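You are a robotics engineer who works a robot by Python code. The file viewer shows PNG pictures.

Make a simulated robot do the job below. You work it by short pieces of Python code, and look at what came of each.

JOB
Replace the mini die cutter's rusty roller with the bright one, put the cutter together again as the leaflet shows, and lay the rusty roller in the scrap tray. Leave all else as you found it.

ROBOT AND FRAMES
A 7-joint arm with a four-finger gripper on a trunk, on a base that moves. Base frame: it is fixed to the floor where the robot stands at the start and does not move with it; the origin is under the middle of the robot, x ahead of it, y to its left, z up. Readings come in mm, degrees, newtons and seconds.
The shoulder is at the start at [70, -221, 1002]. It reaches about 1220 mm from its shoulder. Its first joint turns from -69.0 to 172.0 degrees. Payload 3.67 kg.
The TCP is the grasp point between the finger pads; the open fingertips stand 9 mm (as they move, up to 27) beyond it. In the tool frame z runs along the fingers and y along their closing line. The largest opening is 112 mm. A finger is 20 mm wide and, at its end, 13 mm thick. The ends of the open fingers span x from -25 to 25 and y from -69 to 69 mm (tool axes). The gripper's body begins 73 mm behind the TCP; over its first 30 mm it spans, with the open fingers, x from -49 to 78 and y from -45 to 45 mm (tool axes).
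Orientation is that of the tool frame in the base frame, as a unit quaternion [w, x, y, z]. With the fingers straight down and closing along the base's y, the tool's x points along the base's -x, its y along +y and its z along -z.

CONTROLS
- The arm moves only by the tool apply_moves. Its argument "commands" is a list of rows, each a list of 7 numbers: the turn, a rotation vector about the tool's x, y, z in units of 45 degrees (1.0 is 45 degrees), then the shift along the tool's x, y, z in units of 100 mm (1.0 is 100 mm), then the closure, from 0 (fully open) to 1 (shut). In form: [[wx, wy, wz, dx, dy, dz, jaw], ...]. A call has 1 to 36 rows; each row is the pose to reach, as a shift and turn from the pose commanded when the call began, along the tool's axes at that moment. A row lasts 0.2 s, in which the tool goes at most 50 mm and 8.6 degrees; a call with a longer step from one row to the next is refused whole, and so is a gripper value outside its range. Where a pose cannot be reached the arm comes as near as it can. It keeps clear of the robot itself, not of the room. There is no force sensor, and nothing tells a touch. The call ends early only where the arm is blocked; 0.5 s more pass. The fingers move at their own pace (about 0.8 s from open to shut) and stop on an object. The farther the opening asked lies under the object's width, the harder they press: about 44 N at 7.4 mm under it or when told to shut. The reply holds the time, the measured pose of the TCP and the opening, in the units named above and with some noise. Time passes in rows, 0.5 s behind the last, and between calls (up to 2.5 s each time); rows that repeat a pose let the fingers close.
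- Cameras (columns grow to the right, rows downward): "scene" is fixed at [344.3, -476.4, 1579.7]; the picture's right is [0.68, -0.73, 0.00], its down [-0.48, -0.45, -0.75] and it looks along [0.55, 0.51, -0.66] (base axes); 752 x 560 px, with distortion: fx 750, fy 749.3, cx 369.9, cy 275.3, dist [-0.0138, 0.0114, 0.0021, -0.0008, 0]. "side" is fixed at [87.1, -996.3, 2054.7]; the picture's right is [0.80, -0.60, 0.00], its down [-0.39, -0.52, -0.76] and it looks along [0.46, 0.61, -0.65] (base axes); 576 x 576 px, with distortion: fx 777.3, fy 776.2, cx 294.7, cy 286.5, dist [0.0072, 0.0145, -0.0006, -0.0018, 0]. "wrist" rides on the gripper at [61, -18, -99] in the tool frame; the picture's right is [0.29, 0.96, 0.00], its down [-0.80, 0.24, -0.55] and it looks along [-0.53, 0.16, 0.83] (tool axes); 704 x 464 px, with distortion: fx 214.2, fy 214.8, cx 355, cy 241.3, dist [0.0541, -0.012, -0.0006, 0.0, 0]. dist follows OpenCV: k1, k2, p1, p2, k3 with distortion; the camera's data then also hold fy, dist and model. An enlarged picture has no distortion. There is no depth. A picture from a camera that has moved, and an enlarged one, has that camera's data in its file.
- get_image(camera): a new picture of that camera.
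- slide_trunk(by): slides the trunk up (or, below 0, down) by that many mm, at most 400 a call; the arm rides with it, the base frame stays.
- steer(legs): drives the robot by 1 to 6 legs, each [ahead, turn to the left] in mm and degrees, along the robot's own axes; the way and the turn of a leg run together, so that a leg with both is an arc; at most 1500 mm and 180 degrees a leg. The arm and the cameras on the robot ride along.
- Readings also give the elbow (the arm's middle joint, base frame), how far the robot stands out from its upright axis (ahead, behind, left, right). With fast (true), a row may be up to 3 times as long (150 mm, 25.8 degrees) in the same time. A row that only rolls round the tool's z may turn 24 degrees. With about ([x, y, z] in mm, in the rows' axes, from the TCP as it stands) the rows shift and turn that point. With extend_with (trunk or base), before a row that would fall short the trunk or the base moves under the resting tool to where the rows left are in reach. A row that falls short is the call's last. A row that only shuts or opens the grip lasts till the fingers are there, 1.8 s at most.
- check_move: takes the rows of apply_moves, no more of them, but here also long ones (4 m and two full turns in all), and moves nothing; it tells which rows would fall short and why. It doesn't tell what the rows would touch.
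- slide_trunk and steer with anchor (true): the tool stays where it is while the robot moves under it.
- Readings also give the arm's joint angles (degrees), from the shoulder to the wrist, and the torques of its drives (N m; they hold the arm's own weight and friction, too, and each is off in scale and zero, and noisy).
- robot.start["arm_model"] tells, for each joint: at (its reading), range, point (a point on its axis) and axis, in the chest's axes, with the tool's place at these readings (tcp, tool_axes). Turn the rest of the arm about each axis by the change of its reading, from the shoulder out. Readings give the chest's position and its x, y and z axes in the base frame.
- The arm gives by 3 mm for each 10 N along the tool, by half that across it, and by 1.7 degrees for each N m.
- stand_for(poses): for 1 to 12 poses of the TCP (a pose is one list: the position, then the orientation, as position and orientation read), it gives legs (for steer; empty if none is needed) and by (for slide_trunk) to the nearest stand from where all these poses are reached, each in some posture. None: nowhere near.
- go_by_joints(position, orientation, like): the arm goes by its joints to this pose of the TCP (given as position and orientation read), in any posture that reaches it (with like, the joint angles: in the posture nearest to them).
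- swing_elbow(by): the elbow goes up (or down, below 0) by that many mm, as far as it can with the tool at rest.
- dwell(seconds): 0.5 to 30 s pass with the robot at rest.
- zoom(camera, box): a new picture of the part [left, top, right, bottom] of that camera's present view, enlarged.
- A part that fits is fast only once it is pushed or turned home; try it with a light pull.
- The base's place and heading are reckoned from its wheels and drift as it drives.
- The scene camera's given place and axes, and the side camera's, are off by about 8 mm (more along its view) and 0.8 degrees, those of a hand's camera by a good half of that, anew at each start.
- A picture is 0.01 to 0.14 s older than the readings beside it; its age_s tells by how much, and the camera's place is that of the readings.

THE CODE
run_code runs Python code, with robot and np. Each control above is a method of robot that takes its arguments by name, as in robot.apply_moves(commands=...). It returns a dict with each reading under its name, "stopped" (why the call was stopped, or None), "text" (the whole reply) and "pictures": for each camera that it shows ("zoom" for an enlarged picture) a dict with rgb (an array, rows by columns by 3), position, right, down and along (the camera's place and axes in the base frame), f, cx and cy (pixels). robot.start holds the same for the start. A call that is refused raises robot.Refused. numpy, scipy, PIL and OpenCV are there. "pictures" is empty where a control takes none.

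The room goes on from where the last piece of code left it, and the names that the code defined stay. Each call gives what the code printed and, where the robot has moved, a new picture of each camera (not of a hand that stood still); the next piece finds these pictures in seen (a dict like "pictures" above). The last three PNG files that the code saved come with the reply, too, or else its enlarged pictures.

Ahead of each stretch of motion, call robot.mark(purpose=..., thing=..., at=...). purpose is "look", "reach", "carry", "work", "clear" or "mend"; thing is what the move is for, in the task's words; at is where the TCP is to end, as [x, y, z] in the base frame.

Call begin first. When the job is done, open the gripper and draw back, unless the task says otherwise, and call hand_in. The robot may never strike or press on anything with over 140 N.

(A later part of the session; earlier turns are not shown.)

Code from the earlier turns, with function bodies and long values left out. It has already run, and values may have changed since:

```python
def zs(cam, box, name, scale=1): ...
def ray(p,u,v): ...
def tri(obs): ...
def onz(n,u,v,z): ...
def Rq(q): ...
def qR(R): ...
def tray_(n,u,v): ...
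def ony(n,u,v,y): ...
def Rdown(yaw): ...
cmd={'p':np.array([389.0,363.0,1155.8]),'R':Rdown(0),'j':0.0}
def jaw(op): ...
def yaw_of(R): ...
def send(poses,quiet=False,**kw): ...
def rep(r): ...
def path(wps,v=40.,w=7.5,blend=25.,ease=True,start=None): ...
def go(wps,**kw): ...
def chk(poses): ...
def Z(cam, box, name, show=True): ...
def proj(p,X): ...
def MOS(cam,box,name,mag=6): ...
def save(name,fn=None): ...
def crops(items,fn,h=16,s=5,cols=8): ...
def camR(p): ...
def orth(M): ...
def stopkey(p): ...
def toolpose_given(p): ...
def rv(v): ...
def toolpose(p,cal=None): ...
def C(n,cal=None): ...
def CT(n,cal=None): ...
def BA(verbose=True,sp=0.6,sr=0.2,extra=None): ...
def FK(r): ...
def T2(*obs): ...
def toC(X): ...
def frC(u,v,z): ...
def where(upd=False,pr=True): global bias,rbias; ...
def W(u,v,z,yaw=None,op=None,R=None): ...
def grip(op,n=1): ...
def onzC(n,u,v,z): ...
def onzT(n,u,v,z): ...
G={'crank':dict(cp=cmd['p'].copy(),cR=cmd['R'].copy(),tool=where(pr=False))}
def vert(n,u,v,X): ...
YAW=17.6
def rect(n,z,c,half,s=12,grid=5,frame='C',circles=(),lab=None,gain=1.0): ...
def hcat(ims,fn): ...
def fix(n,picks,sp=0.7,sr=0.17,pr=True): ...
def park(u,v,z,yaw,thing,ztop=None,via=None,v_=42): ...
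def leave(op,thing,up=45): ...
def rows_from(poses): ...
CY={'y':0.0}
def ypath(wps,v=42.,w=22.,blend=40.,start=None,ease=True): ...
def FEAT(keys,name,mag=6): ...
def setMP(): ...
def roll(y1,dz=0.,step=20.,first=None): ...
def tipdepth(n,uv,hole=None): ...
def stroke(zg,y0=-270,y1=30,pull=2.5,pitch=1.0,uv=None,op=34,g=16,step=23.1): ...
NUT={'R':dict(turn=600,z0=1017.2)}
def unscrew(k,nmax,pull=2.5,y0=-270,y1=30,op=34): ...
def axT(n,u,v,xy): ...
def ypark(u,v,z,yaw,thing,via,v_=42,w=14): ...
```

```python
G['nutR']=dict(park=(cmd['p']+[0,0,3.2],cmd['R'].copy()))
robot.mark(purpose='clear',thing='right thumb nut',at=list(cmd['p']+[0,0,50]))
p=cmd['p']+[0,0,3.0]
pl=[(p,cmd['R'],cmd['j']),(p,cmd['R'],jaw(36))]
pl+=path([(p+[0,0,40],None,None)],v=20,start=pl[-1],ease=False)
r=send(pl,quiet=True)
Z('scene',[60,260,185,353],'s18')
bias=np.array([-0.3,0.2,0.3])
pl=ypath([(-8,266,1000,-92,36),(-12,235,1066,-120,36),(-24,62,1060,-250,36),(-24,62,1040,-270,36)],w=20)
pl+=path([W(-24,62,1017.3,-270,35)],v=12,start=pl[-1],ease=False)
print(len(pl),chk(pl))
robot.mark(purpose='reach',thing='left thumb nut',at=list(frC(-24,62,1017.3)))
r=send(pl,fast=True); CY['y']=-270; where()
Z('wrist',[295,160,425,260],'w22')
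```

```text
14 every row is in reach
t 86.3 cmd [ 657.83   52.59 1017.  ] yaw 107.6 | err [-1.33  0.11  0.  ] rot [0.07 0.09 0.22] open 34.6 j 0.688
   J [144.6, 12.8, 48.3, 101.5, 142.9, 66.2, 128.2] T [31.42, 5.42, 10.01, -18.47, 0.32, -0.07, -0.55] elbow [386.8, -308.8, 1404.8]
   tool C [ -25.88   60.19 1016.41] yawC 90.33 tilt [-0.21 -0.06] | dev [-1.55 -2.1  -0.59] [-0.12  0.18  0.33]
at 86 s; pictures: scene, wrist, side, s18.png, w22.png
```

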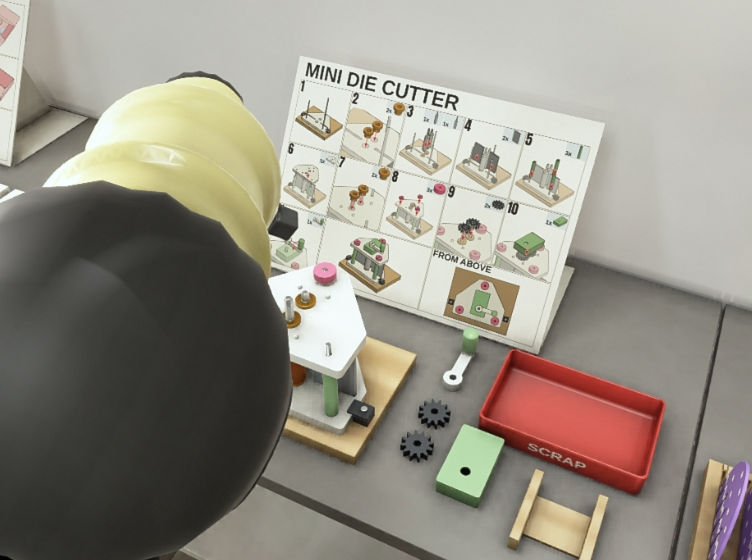

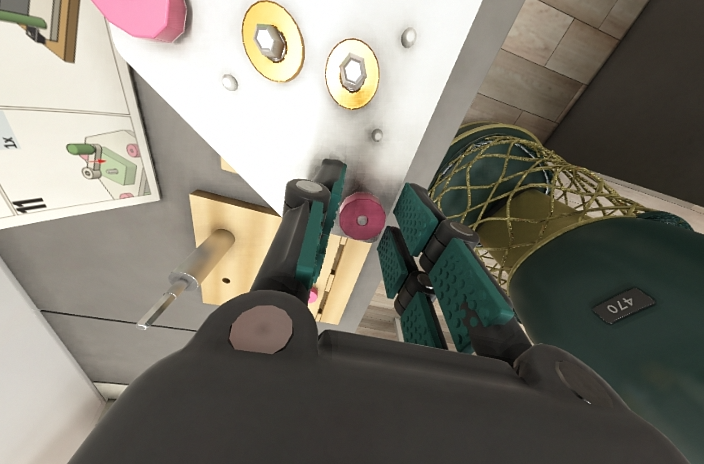

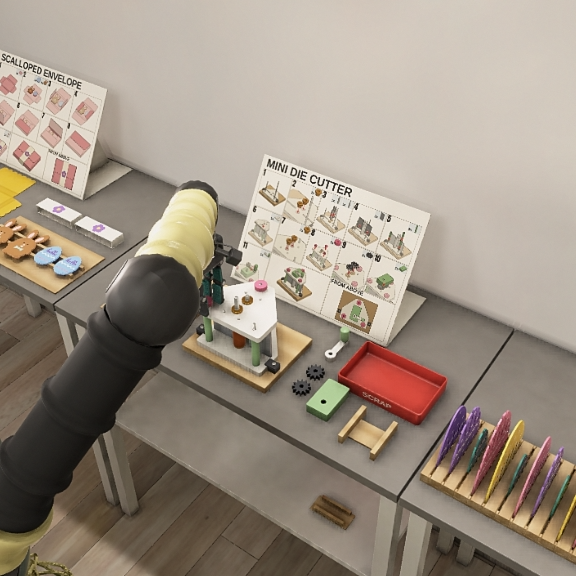

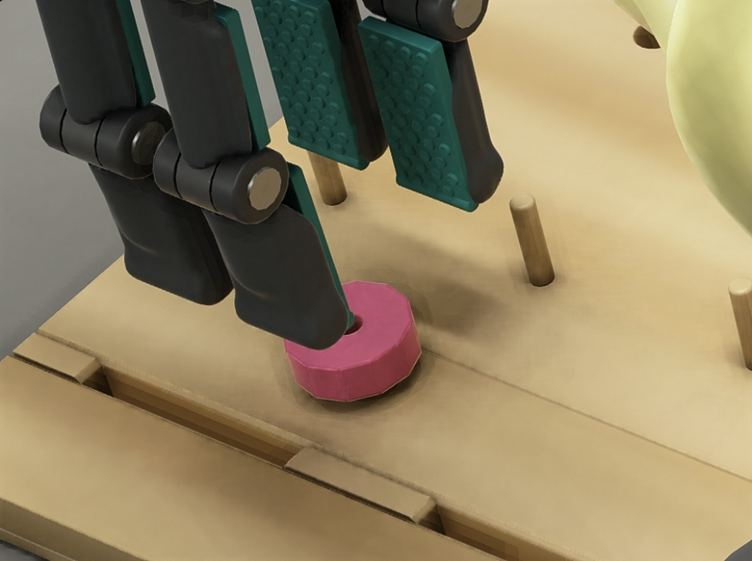

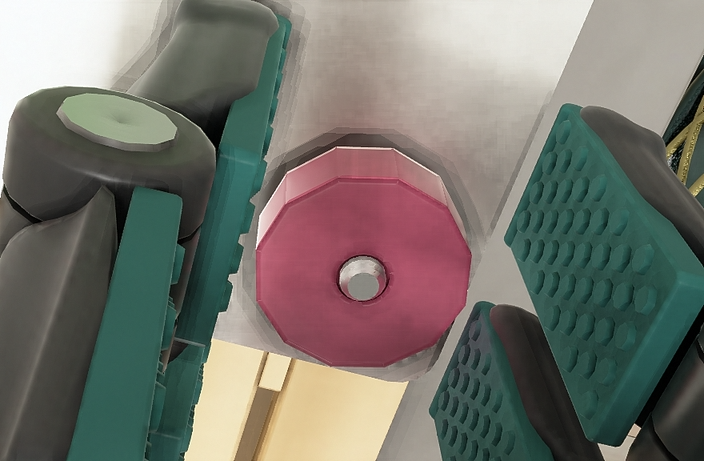

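```python
e=onzT('w22',363,285,14.); print(e)
def unscrew_all(k,first=True,n_str=5,op=34):
    N=NUT[k]; y0,y1=-270,30
    for i in range(n_str):
        zg=N['z0']+N['turn']/360.; p=cmd['p'].copy(); q=p.copy(); q[2]=zg; pl=[]
        n=13
        if not(first and i==0):
            pl=[(p.copy(),cmd['R'],jaw(op))]
            for f in np.linspace(0,1,n+1)[1:]: pl.append((p+(q-p)*f,Rdown(YAW+y1+(y0-y1)*f),jaw(op)))
        pl.append((q,Rdown(YAW+y0),jaw(16)))
        last=N['turn']+300>=1499
        ys=list(np.linspace(y0,y1,n+1)[1:]) if N['turn']>0 else [-262,-254,-242]+list(np.linspace(-242,y1,13)[1:])
        for y in ys:
            f=(y-y0)/(y1-y0); q2=q.copy(); q2[2]=zg+(y-y0)/360.+(2.5*max(0,(f-0.7)/0.3) if last else 0); pl.append((q2,Rdown(YAW+y),jaw(16)))
        r=send(pl,quiet=True); CY['y']=y1; N['turn']+=y1-y0
        t,R=where(pr=False); f_,_=FK(r)
        dz=np.mean([t[2],r['position'][2],f_[2]+0.5])-cmd['p'][2]
        print(N['turn'],'dz %.2f'%dz,'dxy',(t-cmd['p'])[:2],'T',r['joint torques'],'open',r['opening'],'stopped',r['stopped'])
        Z('wrist',[295,160,425,260],f'u{k}{i}',False)
        if r['stopped'] or not(22<r['opening']<27): break
    crops([(str(i),f'u{k}{i}',371,280) for i in range(i+1)],'a.png',h=40,s=3,cols=5)
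NUT['L']=dict(turn=0,z0=cmd['p'][2])
d=cmd['R']@np.array([e[0],e[1],0])*0.7
robot.mark(purpose='work',thing='left thumb nut',at=list(frC(-24,62,1022)))
send([(cmd['p']+d,cmd['R'],cmd['j'])],quiet=True) if np.linalg.norm(d)>1.2 else None
unscrew_all('L')
```

```text
[-0.66 -1.01 14.  ]
300 dz -1.37 dxy [ 0.7  -0.02] T [38.43, -2.89, 18.51, -7.89, 1.43, -0.75, -0.44] open 23.9 stopped None
600 dz -0.89 dxy [ 0.45 -0.09] T [38.1, 0.47, 18.31, -8.45, 0.92, -0.37, -0.52] open 24.7 stopped None
900 dz 0.02 dxy [-0.08 -0.1 ] T [38.1, -2.45, 18.7, -7.74, 1.25, -0.58, -0.55] open 23.7 stopped None
1200 dz -0.39 dxy [ 0.5  -0.84] T [38.65, -0.84, 19.02, -6.25, 1.62, 0.03, -0.45] open 24.1 stopped None
1500 dz -0.09 dxy [-0.61  0.96] T [39.09, 0.09, 19.05, -6.96, 1.51, -0.1, -0.43] open 26.2 stopped None
at 118 s; pictures: scene, wrist, side, a.png
```

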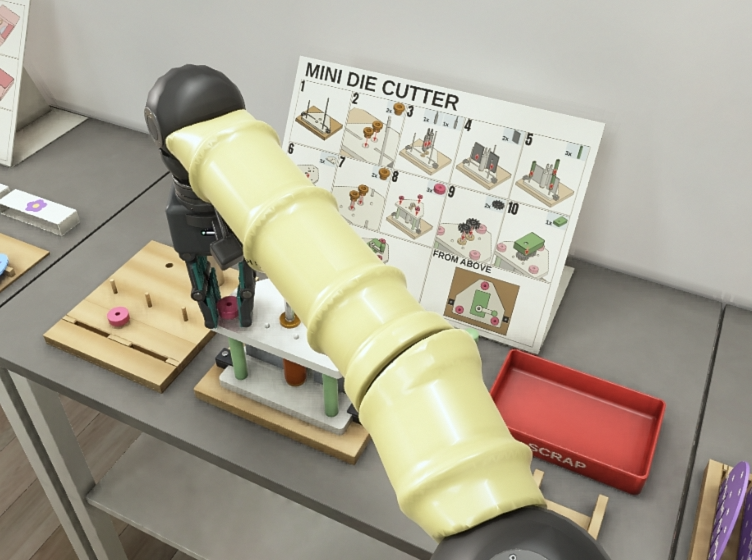

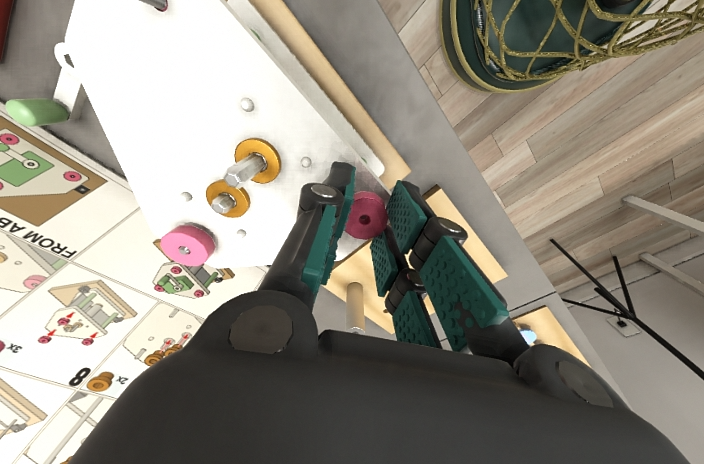

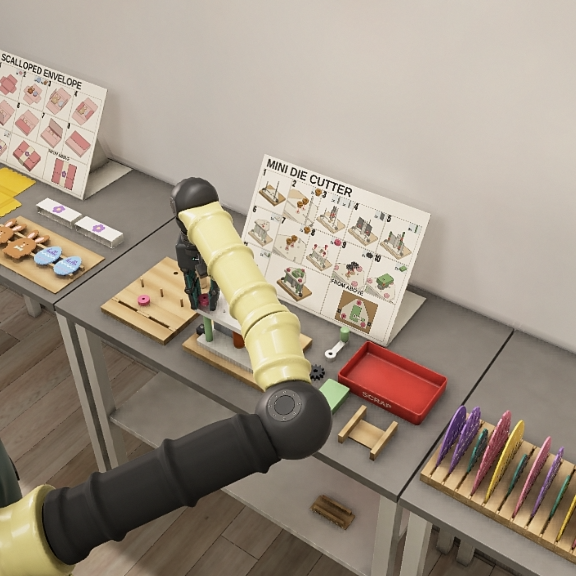

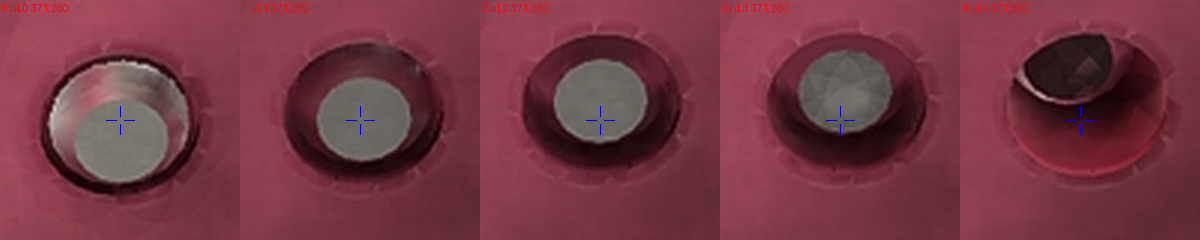

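```python
r=go([(cmd['p']+[0,0,14],None,None)],v=7,ease=False)
t,R=where(); assert abs(t[2]-cmd['p'][2])<3 and 22<r['opening']<27
Z('wrist',[295,160,425,260],'w23')
bias=np.array([-0.5,0.5,0.3])
ypark(-8,222,905.4,-90,'left thumb nut',[(-24,66,1058,20,None),(-10,208,1050,-80,None)]); where()
G['nutL']=dict(park=(cmd['p'].copy(),cmd['R'].copy()))
```

```text
t 119.6 cmd [ 657.83   52.59 1037.67] yaw 47.6 | err [-0.33 -1.59 -0.57] rot [ 0.05 -0.1  -0.06] open 26.2 j 0.857
   J [108.8, 24.3, 96.1, 100.5, 109.5, 100.1, -148.8] T [38.24, 1.74, 17.57, -9.35, 0.14, -0.25, -0.55] elbow [529.8, -402.3, 1162.7]
   tool C [ -24.9    61.4  1036.77] yawC 30.16 tilt [0.05 0.04] | dev [-0.98 -0.64 -0.9 ] [ 0.05 -0.04  0.16]
t 123.0 cmd [624.9  209.64 905.1 ] yaw -72.4 | err [-0.1   1.16 -2.5 ] rot [-0.32 -0.05  0.22] open 26.2 j 0.857
   J [115.5, 7.5, 75.7, 97.6, 114.2, 77.3, -23.7] T [38.86, 7.9, 17.48, -11.51, 0.27, -0.17, -0.55] elbow [541.5, -254.6, 1219.1]
   tool C [ -7.97 222.79 904.43] yawC -89.66 tilt [ 0.04 -0.2 ] | dev [-0.71  1.26 -0.67] [-0.18 -0.1   0.34]
at 123 s; pictures: scene, wrist, side, w23.png
```

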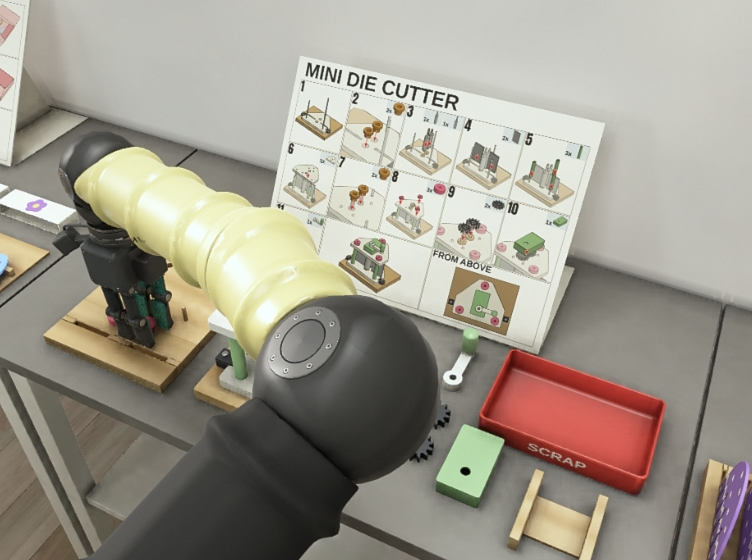

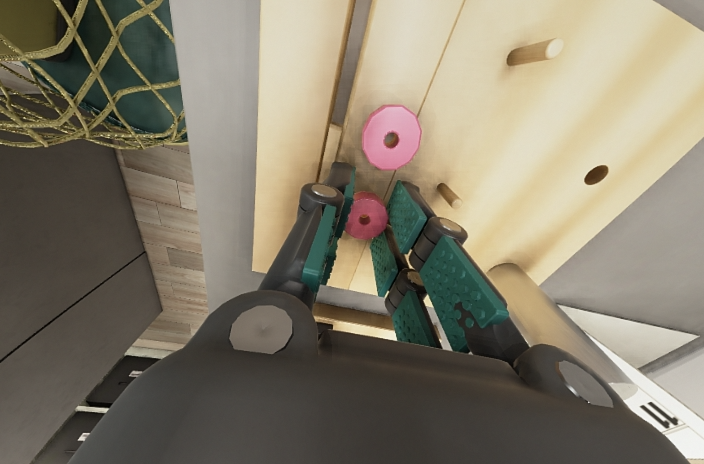

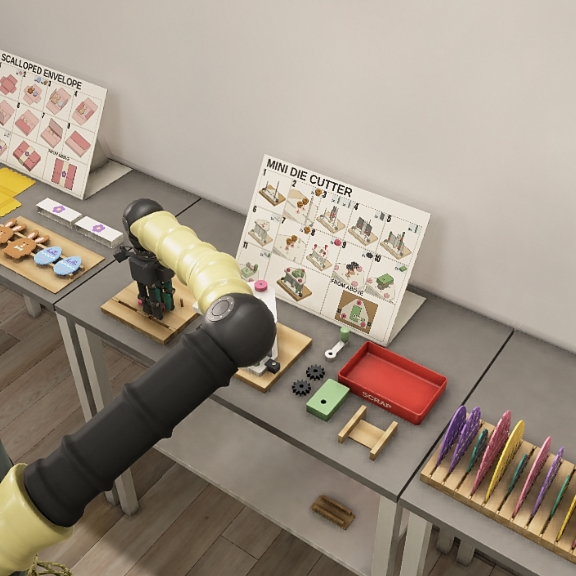

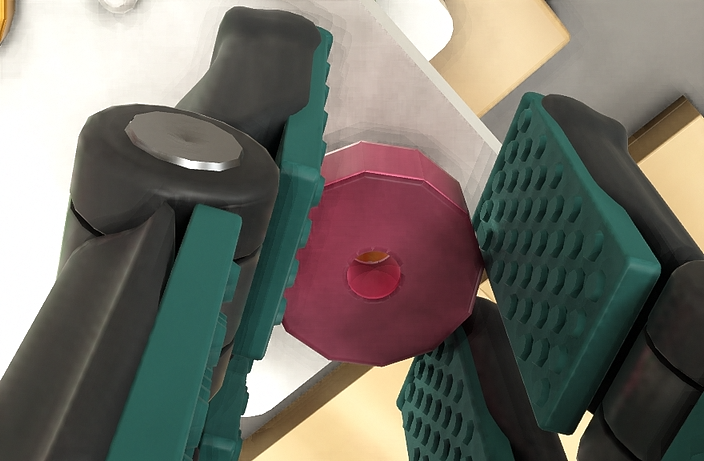

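```python
Z('wrist',[520,110,680,240],'w24',False)
pl=leave(36,'left thumb nut',40); r=send(pl,quiet=True)
bias=np.array([-0.8,0.0,0.0])
pl=ypath([(-8,222,1000,-92,36),(2,195,1068,-120,35),(80,0,1062,-255,34),(80,0,1040,-270,34)],w=20)
pl+=path([W(80,0,1019.8,-270,34)],v=12,start=pl[-1],ease=False)
print(len(pl),chk(pl))
robot.mark(purpose='reach',thing='rear thumb nut',at=list(frC(80,0,1019.8)))
r=send(pl,fast=True); CY['y']=-270; where()
Z('wrist',[295,160,425,260],'w25')
```

```text
14 every row is in reach
t 127.5 cmd [ 776.21   25.14 1019.8 ] yaw 107.6 | err [-0.41 -0.34  0.  ] rot [ 0.12 -0.23  0.06] open 34.1 j 0.696
   J [138.5, 9.9, 43.8, 85.5, 144.1, 70.6, 117.3] T [37.14, 5.28, 9.5, -17.56, 0.36, -0.22, -0.53] elbow [431.3, -288.8, 1371.5]
   tool C [  80.66    0.83 1020.43] yawC 90.13 tilt [ 0.11 -0.03] | dev [-0.42  0.99  0.63] [ 0.   -0.12  0.13]
at 127 s; pictures: scene, wrist, side, w25.png
```

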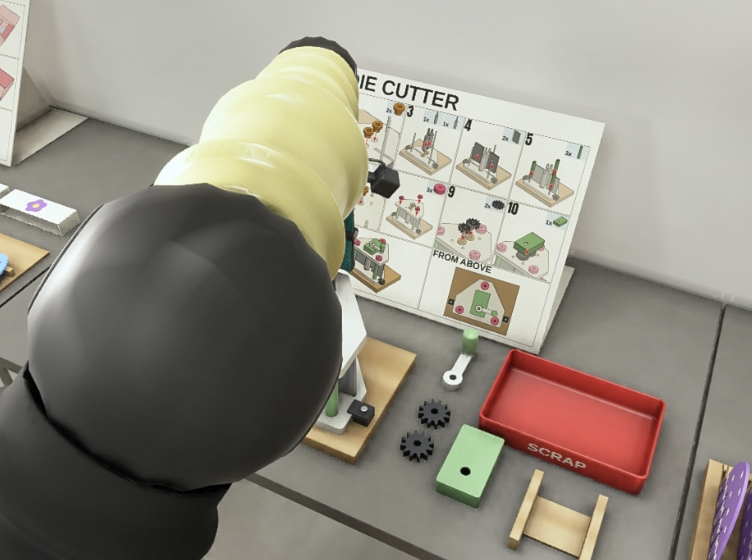

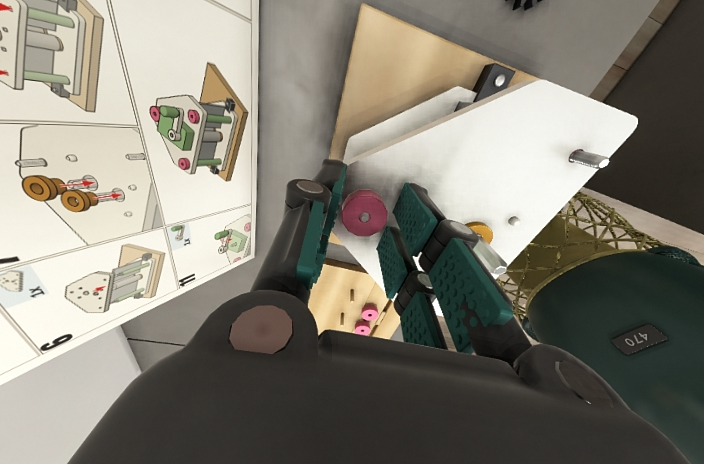

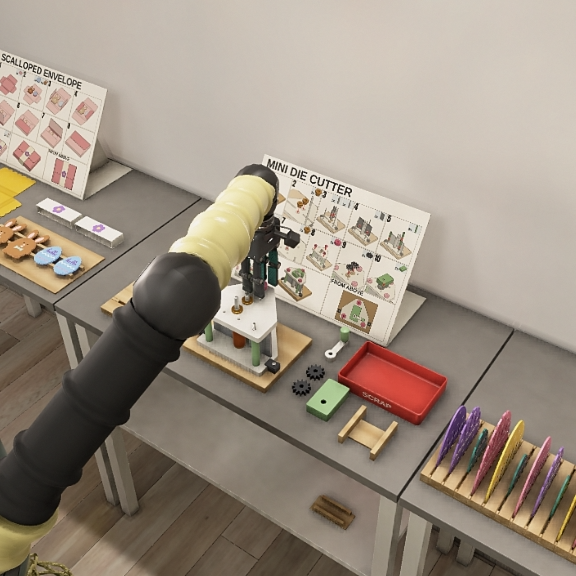

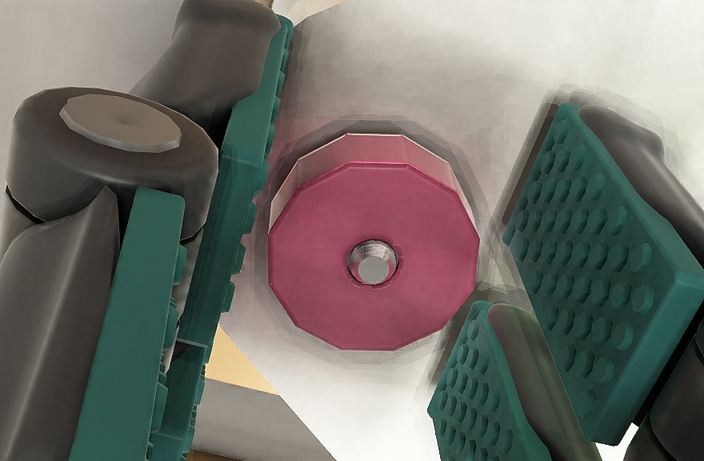

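```python
print(onzT('w25',373,270,17.), np.linalg.norm(onzT('w25',268,248,19.)-onzT('w25',478,276,19.)))
NUT['B']=dict(turn=0,z0=cmd['p'][2])
robot.mark(purpose='work',thing='rear thumb nut',at=list(frC(80,0,1024)))
unscrew_all('B',op=33.5)
```

```text
[ 0.23  0.16 17.  ] 27.577950391105844
300 dz 0.13 dxy [-1.56  0.59] T [42.46, 2.05, 18.08, -9.73, 0.33, -0.23, -0.47] open 24.1 stopped None
600 dz -0.01 dxy [0.15 0.74] T [41.75, -0.84, 16.87, -8.05, 0.59, -0.34, -0.42] open 24.2 stopped None
900 dz 0.12 dxy [-0.45 -1.22] T [42.91, -0.65, 18.28, -8.74, 0.73, -0.34, -0.46] open 25.2 stopped None
1200 dz -0.60 dxy [-0.7  0.1] T [43.72, 1.22, 19.04, -10.84, -0.31, -0.8, -0.42] open 23.6 stopped None
1500 dz 0.61 dxy [-1.31  0.53] T [43.14, -0.15, 18.33, -8.37, 0.51, -0.35, -0.32] open 24.4 stopped None
at 159 s; pictures: scene, wrist, side, a.png
```

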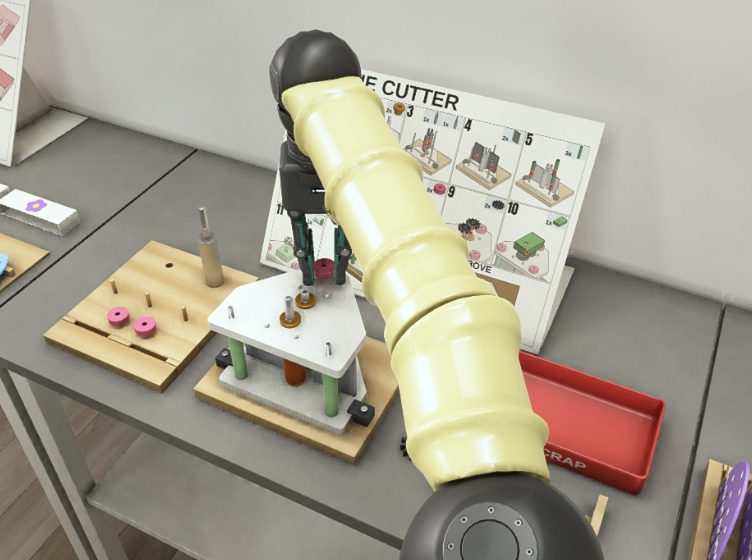

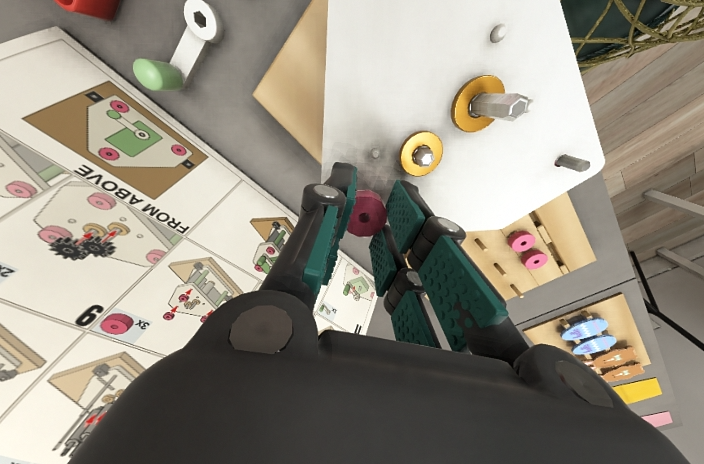

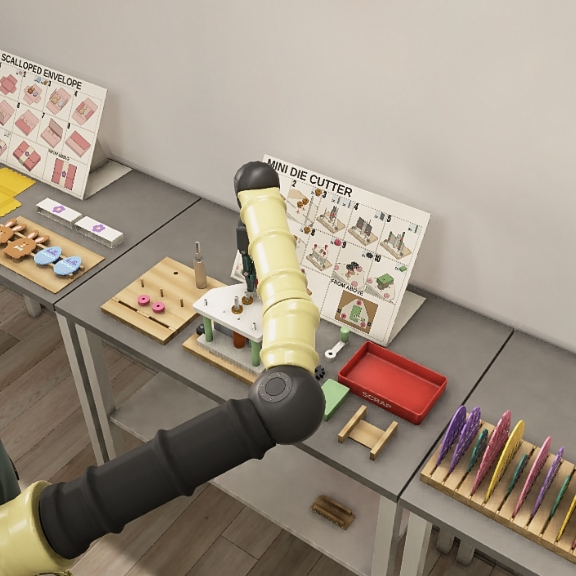

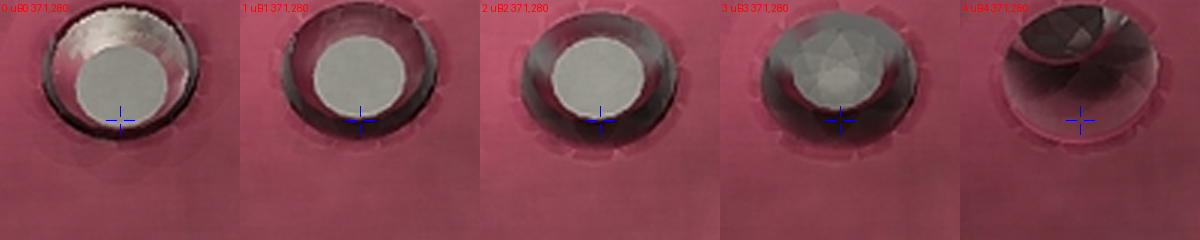

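```python
r=go([(cmd['p']+[0,0,14],None,None)],v=7,ease=False)
t,R=where(); assert abs(t[2]-cmd['p'][2])<3 and 22<r['opening']<27
Z('wrist',[295,160,425,260],'w26',False)
bias=np.array([-0.5,0.7,0.0])
ypark(-8,178,908.2,-90,'rear thumb nut',[(78,4,1066,22,None),(-4,168,1062,-82,None)]); where()
G['nutB']=dict(park=(cmd['p'].copy(),cmd['R'].copy()))
from scipy.optimize import curve_fit
xs=np.array([39.5,47.6,64.9,79,89.8,112]);zs_=np.array([25.7,25.5,23.1,20.9,17.8,8.8])
po,_=curve_fit(lambda o,z,L,c:z-L+np.sqrt(L*L-(o/2-c)**2),xs,zs_,[26,55,15]); print(po)
def ext(o): return po[0]-po[1]+np.sqrt(po[1]**2-(o/2-po[2])**2)
print([(o,round(ext(o),1)) for o in (0,8,12,24,30,34,50)])
```

```text
t 159.9 cmd [ 776.21   25.14 1040.47] yaw 47.6 | err [-0.71 -0.34  0.43] rot [ 0.21  0.09 -0.06] open 24.4 j 0.857
   J [110.7, 22.1, 89.2, 84.3, 108.7, 98.5, -164.1] T [43.58, 1.03, 17.8, -9.62, 0.19, -0.08, -0.46] elbow [533.0, -383.1, 1179.9]
   tool C [  80.11    0.31 1040.05] yawC 30.17 tilt [-0.09  0.39] | dev [-0.79  0.32 -0.42] [0.35 0.21 0.17]
t 163.2 cmd [638.2 167.5 908.2] yaw -72.4 | err [-0.3  1.   0.5] rot [-0.23 -0.12  0.13] open 24.4 j 0.857
   J [118.8, 11.0, 71.7, 99.9, 116.6, 74.8, -27.1] T [38.08, 7.1, 16.2, -12.19, 0.22, -0.28, -0.59] elbow [529.7, -288.1, 1242.4]
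   tool C [ -9.24 178.88 907.61] yawC -89.78 tilt [ 0.  -0.1] | dev [-1.95  1.17 -0.59] [-0.1  -0.03  0.22]
[25.84 54.71 16.34]
[(0, np.float64(23.3)), (8, np.float64(24.4)), (12, np.float64(24.9)), (24, np.float64(25.7)), (30, np.float64(25.8)), (34, np.float64(25.8)), (50, np.float64(25.2))]
at 163 s; pictures: scene, wrist, side, 299_zoom.png
```

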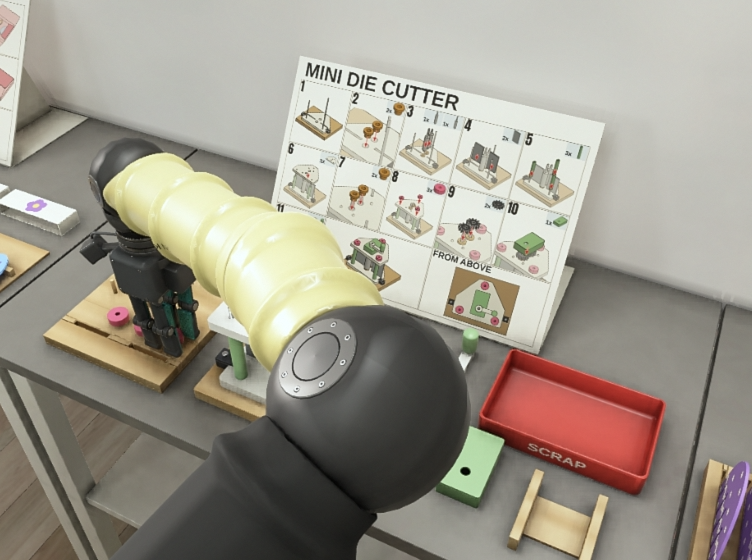

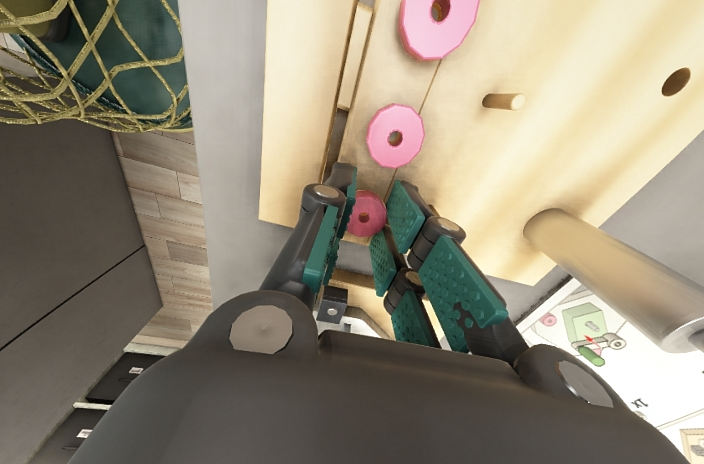

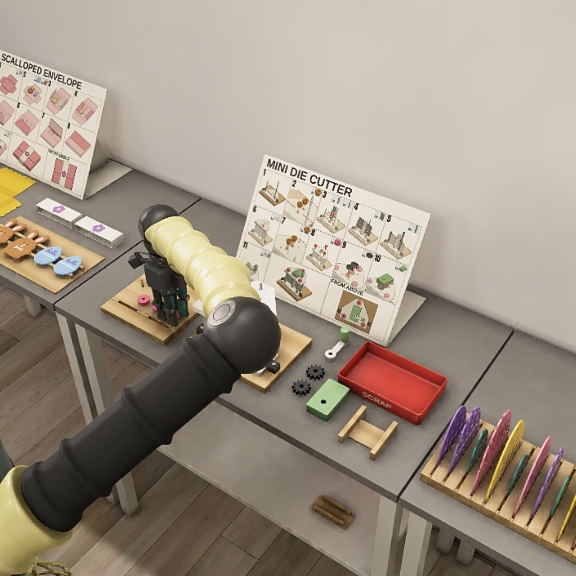

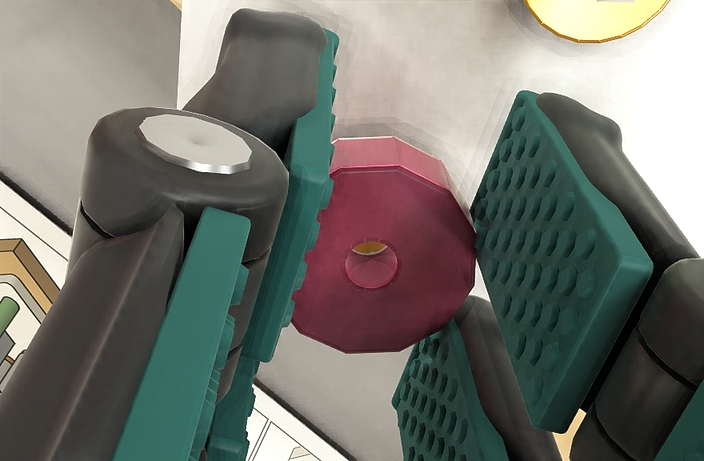

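```python
MOS('wrist',[500,40,704,300],'m12',mag=4)
pl=leave(36,'rear thumb nut',40); r=send(pl,quiet=True)
bias=np.array([-1.0,0.2,0.5])
pl=ypath([(-8,178,1000,-88,36),(-3,155,1068,-65,35),(17,0,1066,-3,34),(17,0,1054,0,34)],w=12)
print(len(pl),chk(pl))
robot.mark(purpose='reach',thing='upper bushes',at=list(frC(17,0,1013.5)))
r=send(pl,fast=True); CY['y']=0; where()
MOS('wrist',[270,70,500,280],'m13'); save('m13')
```

```text
10 every row is in reach
t 167.0 cmd [ 716.35    5.89 1053.5 ] yaw 17.6 | err [-0.05 -0.09 -1.7 ] rot [0.21 0.15 0.01] open 34.2 j 0.696
   J [114.3, 26.6, 88.0, 93.8, 112.6, 97.3, -129.5] T [40.17, -0.06, 17.76, -10.91, 0.25, -0.09, -0.5] elbow [509.3, -421.4, 1199.1]
   tool C [  18.24   -0.87 1051.51] yawC 0.17 tilt [-0.13  0.15] | dev [ 0.45 -0.25 -1.99] [0.1  0.17 0.17]
at 167 s; pictures: scene, wrist, side, m13.png
```

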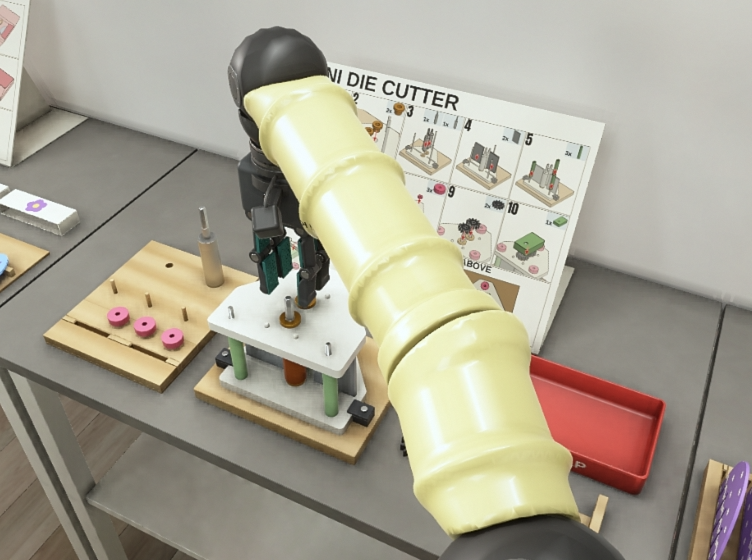

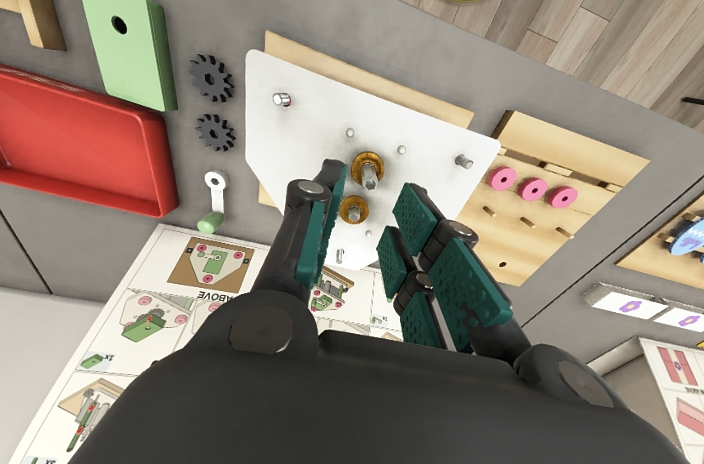

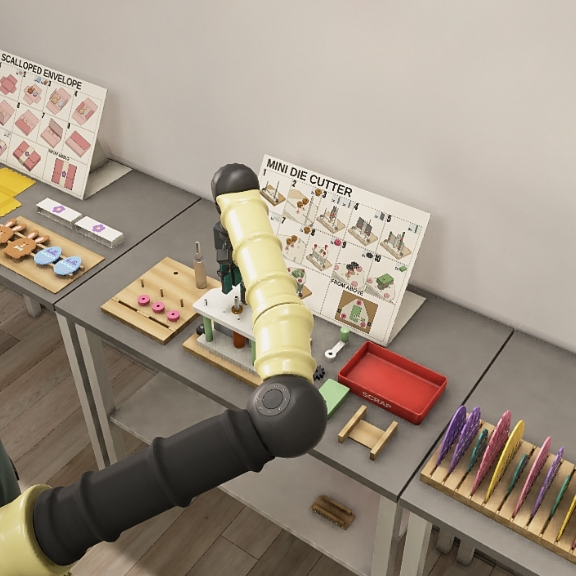

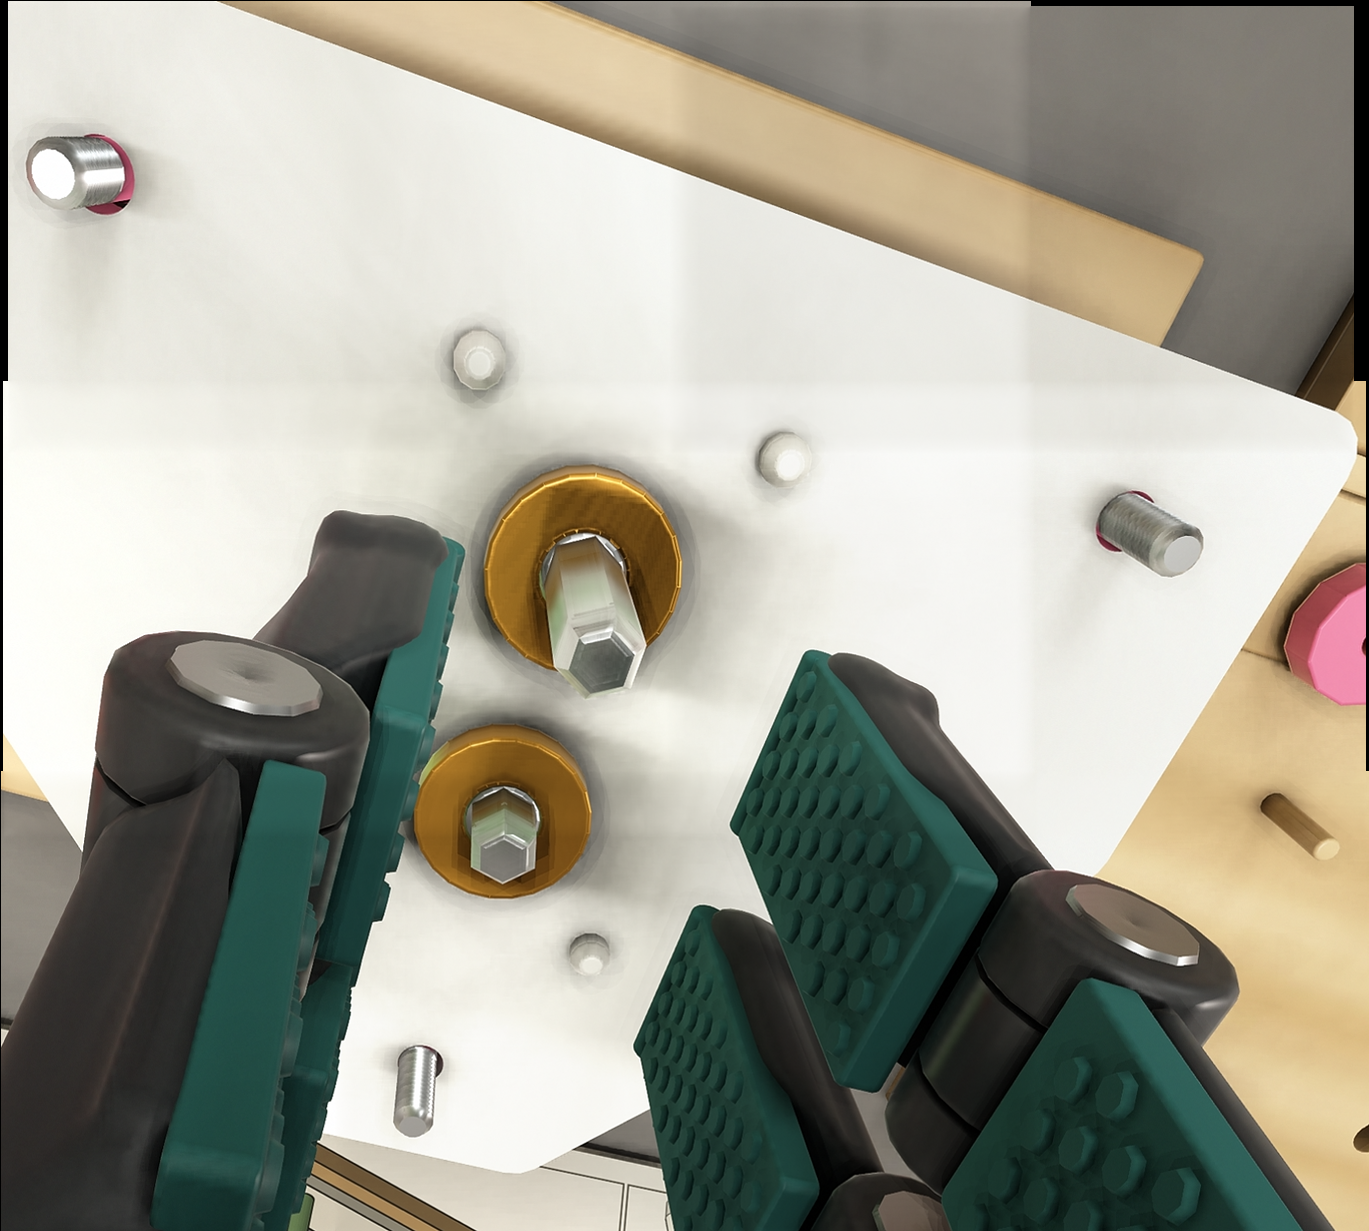

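```python
t,R=fix('m13',[('nutR',53,173),('nutL',1183,553),('nutB',413,1123),('tip',602,662),('bFL',1204,257,2)])
hcat([rect('m13',992,(17,0),(42,28),s=12,circles=[(0,0,12),(34,0,12)]),rect('m13',987,(-24,-62),(10,10),s=20,circles=[(-24,-62,3.6)]),rect('m13',987,(-24,62),(10,10),s=20,circles=[(-24,62,3.6)])],'a.png')
```

```text
fix m13 corr [-1.77  1.05  1.72  0.14  0.01  0.03] res [ 0.6 -0.4 -0.2 -0.   0.1  1.8 -0.3 -0.2  0.3 -0.8] 
   tool C [  16.87    0.67 1053.23] yawC 0.20 tilt [-0.09  0.28] dev [-1.32  0.8  -0.27]
at 167 s; pictures: a.png
```

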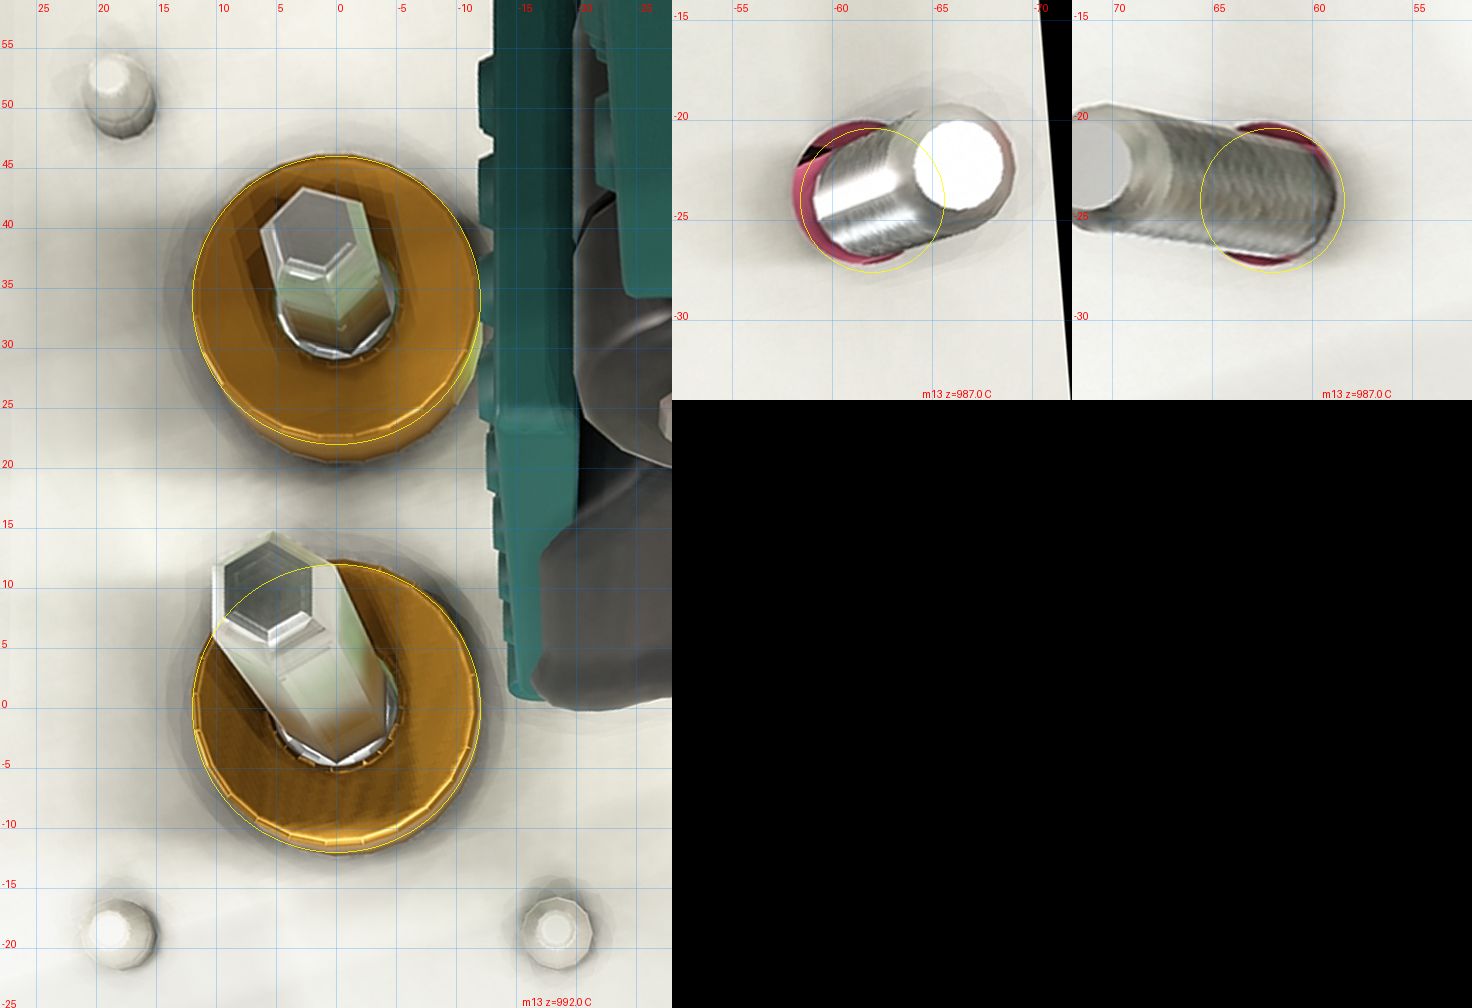

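```python
bias=t-cmd['p']
pl=path([W(17,0,1022,0,32)],v=18)+path([W(17,0,1013.6,0,32)],v=5,start=(W(17,0,1022)[0],Rdown(YAW),jaw(32)),ease=False)
pl+=[(pl[-1][0],pl[-1][1],jaw(14))]
r=send(pl); where()
G['bush']=dict(cp=cmd['p'].copy(),cR=cmd['R'].copy())
MOS('wrist',[300,130,450,290],'m14'); save('m14'); Z('scene',[245,260,345,335],'s19')
```

```text
t 168.7 cmd [ 716.68    5.29 1013.87] yaw 17.6 | err [-1.78 -0.69  1.23] rot [0.11 0.02 0.01] open 24.2 j 0.875
   J [112.5, 27.5, 86.6, 96.2, 110.7, 94.8, -128.6] T [36.89, -0.64, 15.4, -8.86, 0.28, -0.34, -0.49] elbow [514.5, -428.5, 1186.6]
   tool C [  15.72   -1.37 1014.96] yawC 0.13 tilt [-0.1  0.2] | dev [-2.13 -0.89  1.09] [0.16 0.16 0.13]
at 169 s; pictures: scene, wrist, side, m14.png, s19.png
```

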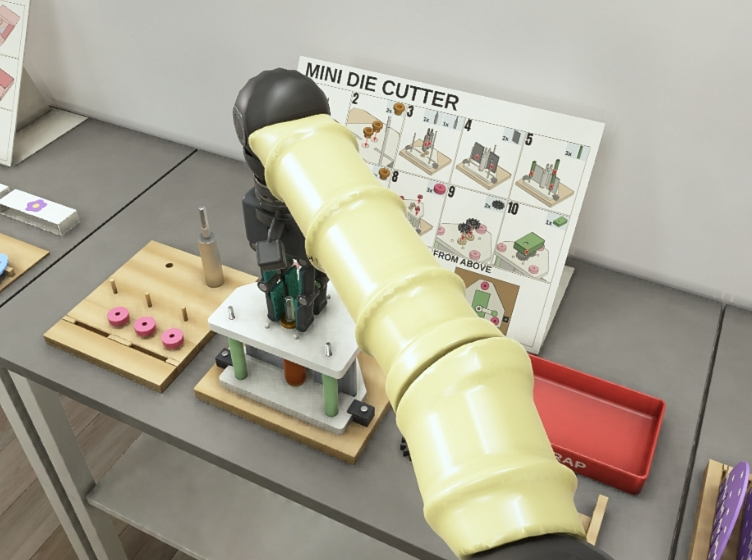

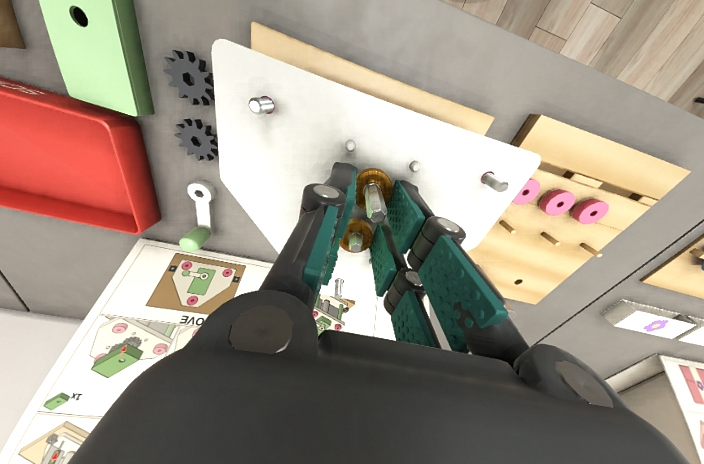

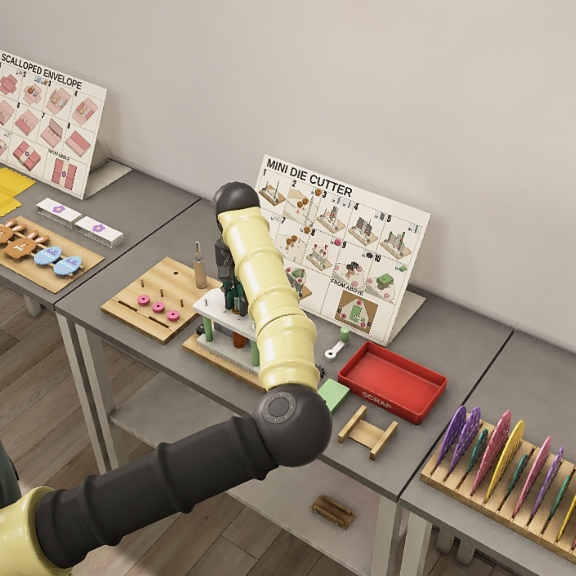

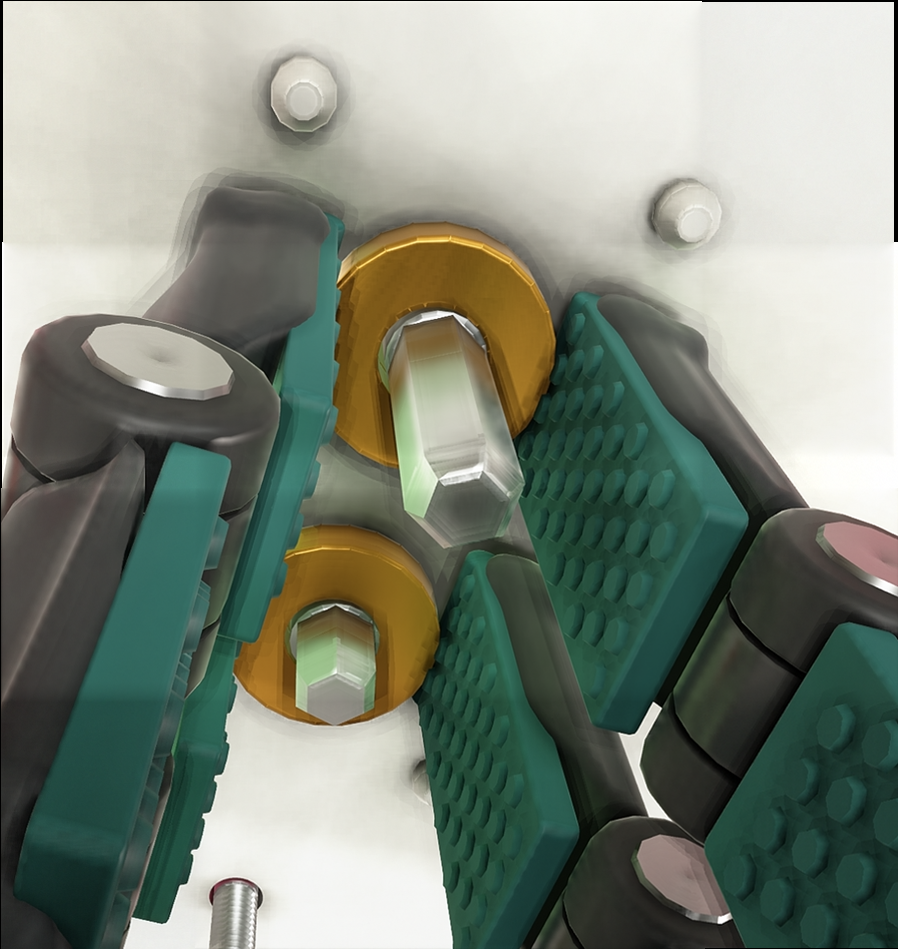

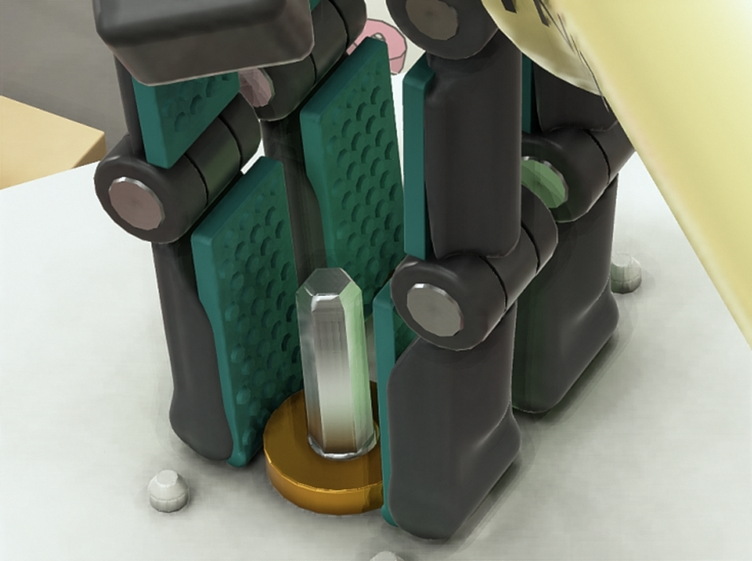

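```python
robot.mark(purpose='work',thing='upper bushes',at=list(cmd['p']+[0,0,56]))
r=go([(cmd['p']+[0,0,20],None,None)],v=5,ease=False); where()
MOS('wrist',[300,130,450,290],'m15'); save('m15'); Z('scene',[245,260,345,335],'s20')
```

```text
t 170.1 cmd [ 716.68    5.29 1033.87] yaw 17.6 | err [-0.48  0.11  0.73] rot [0.21 0.15 0.01] open 24.2 j 0.875
   J [113.5, 27.0, 87.1, 95.0, 111.8, 95.9, -129.1] T [39.76, -0.91, 18.32, -10.56, 0.32, -0.36, -0.5] elbow [506.5, -425.1, 1194.7]
   tool C [  15.88    0.11 1032.7 ] yawC 0.23 tilt [-0.2   0.33] | dev [-2.43  0.57 -1.17] [0.26 0.29 0.23]
at 170 s; pictures: scene, wrist, side, m15.png, s20.png
```

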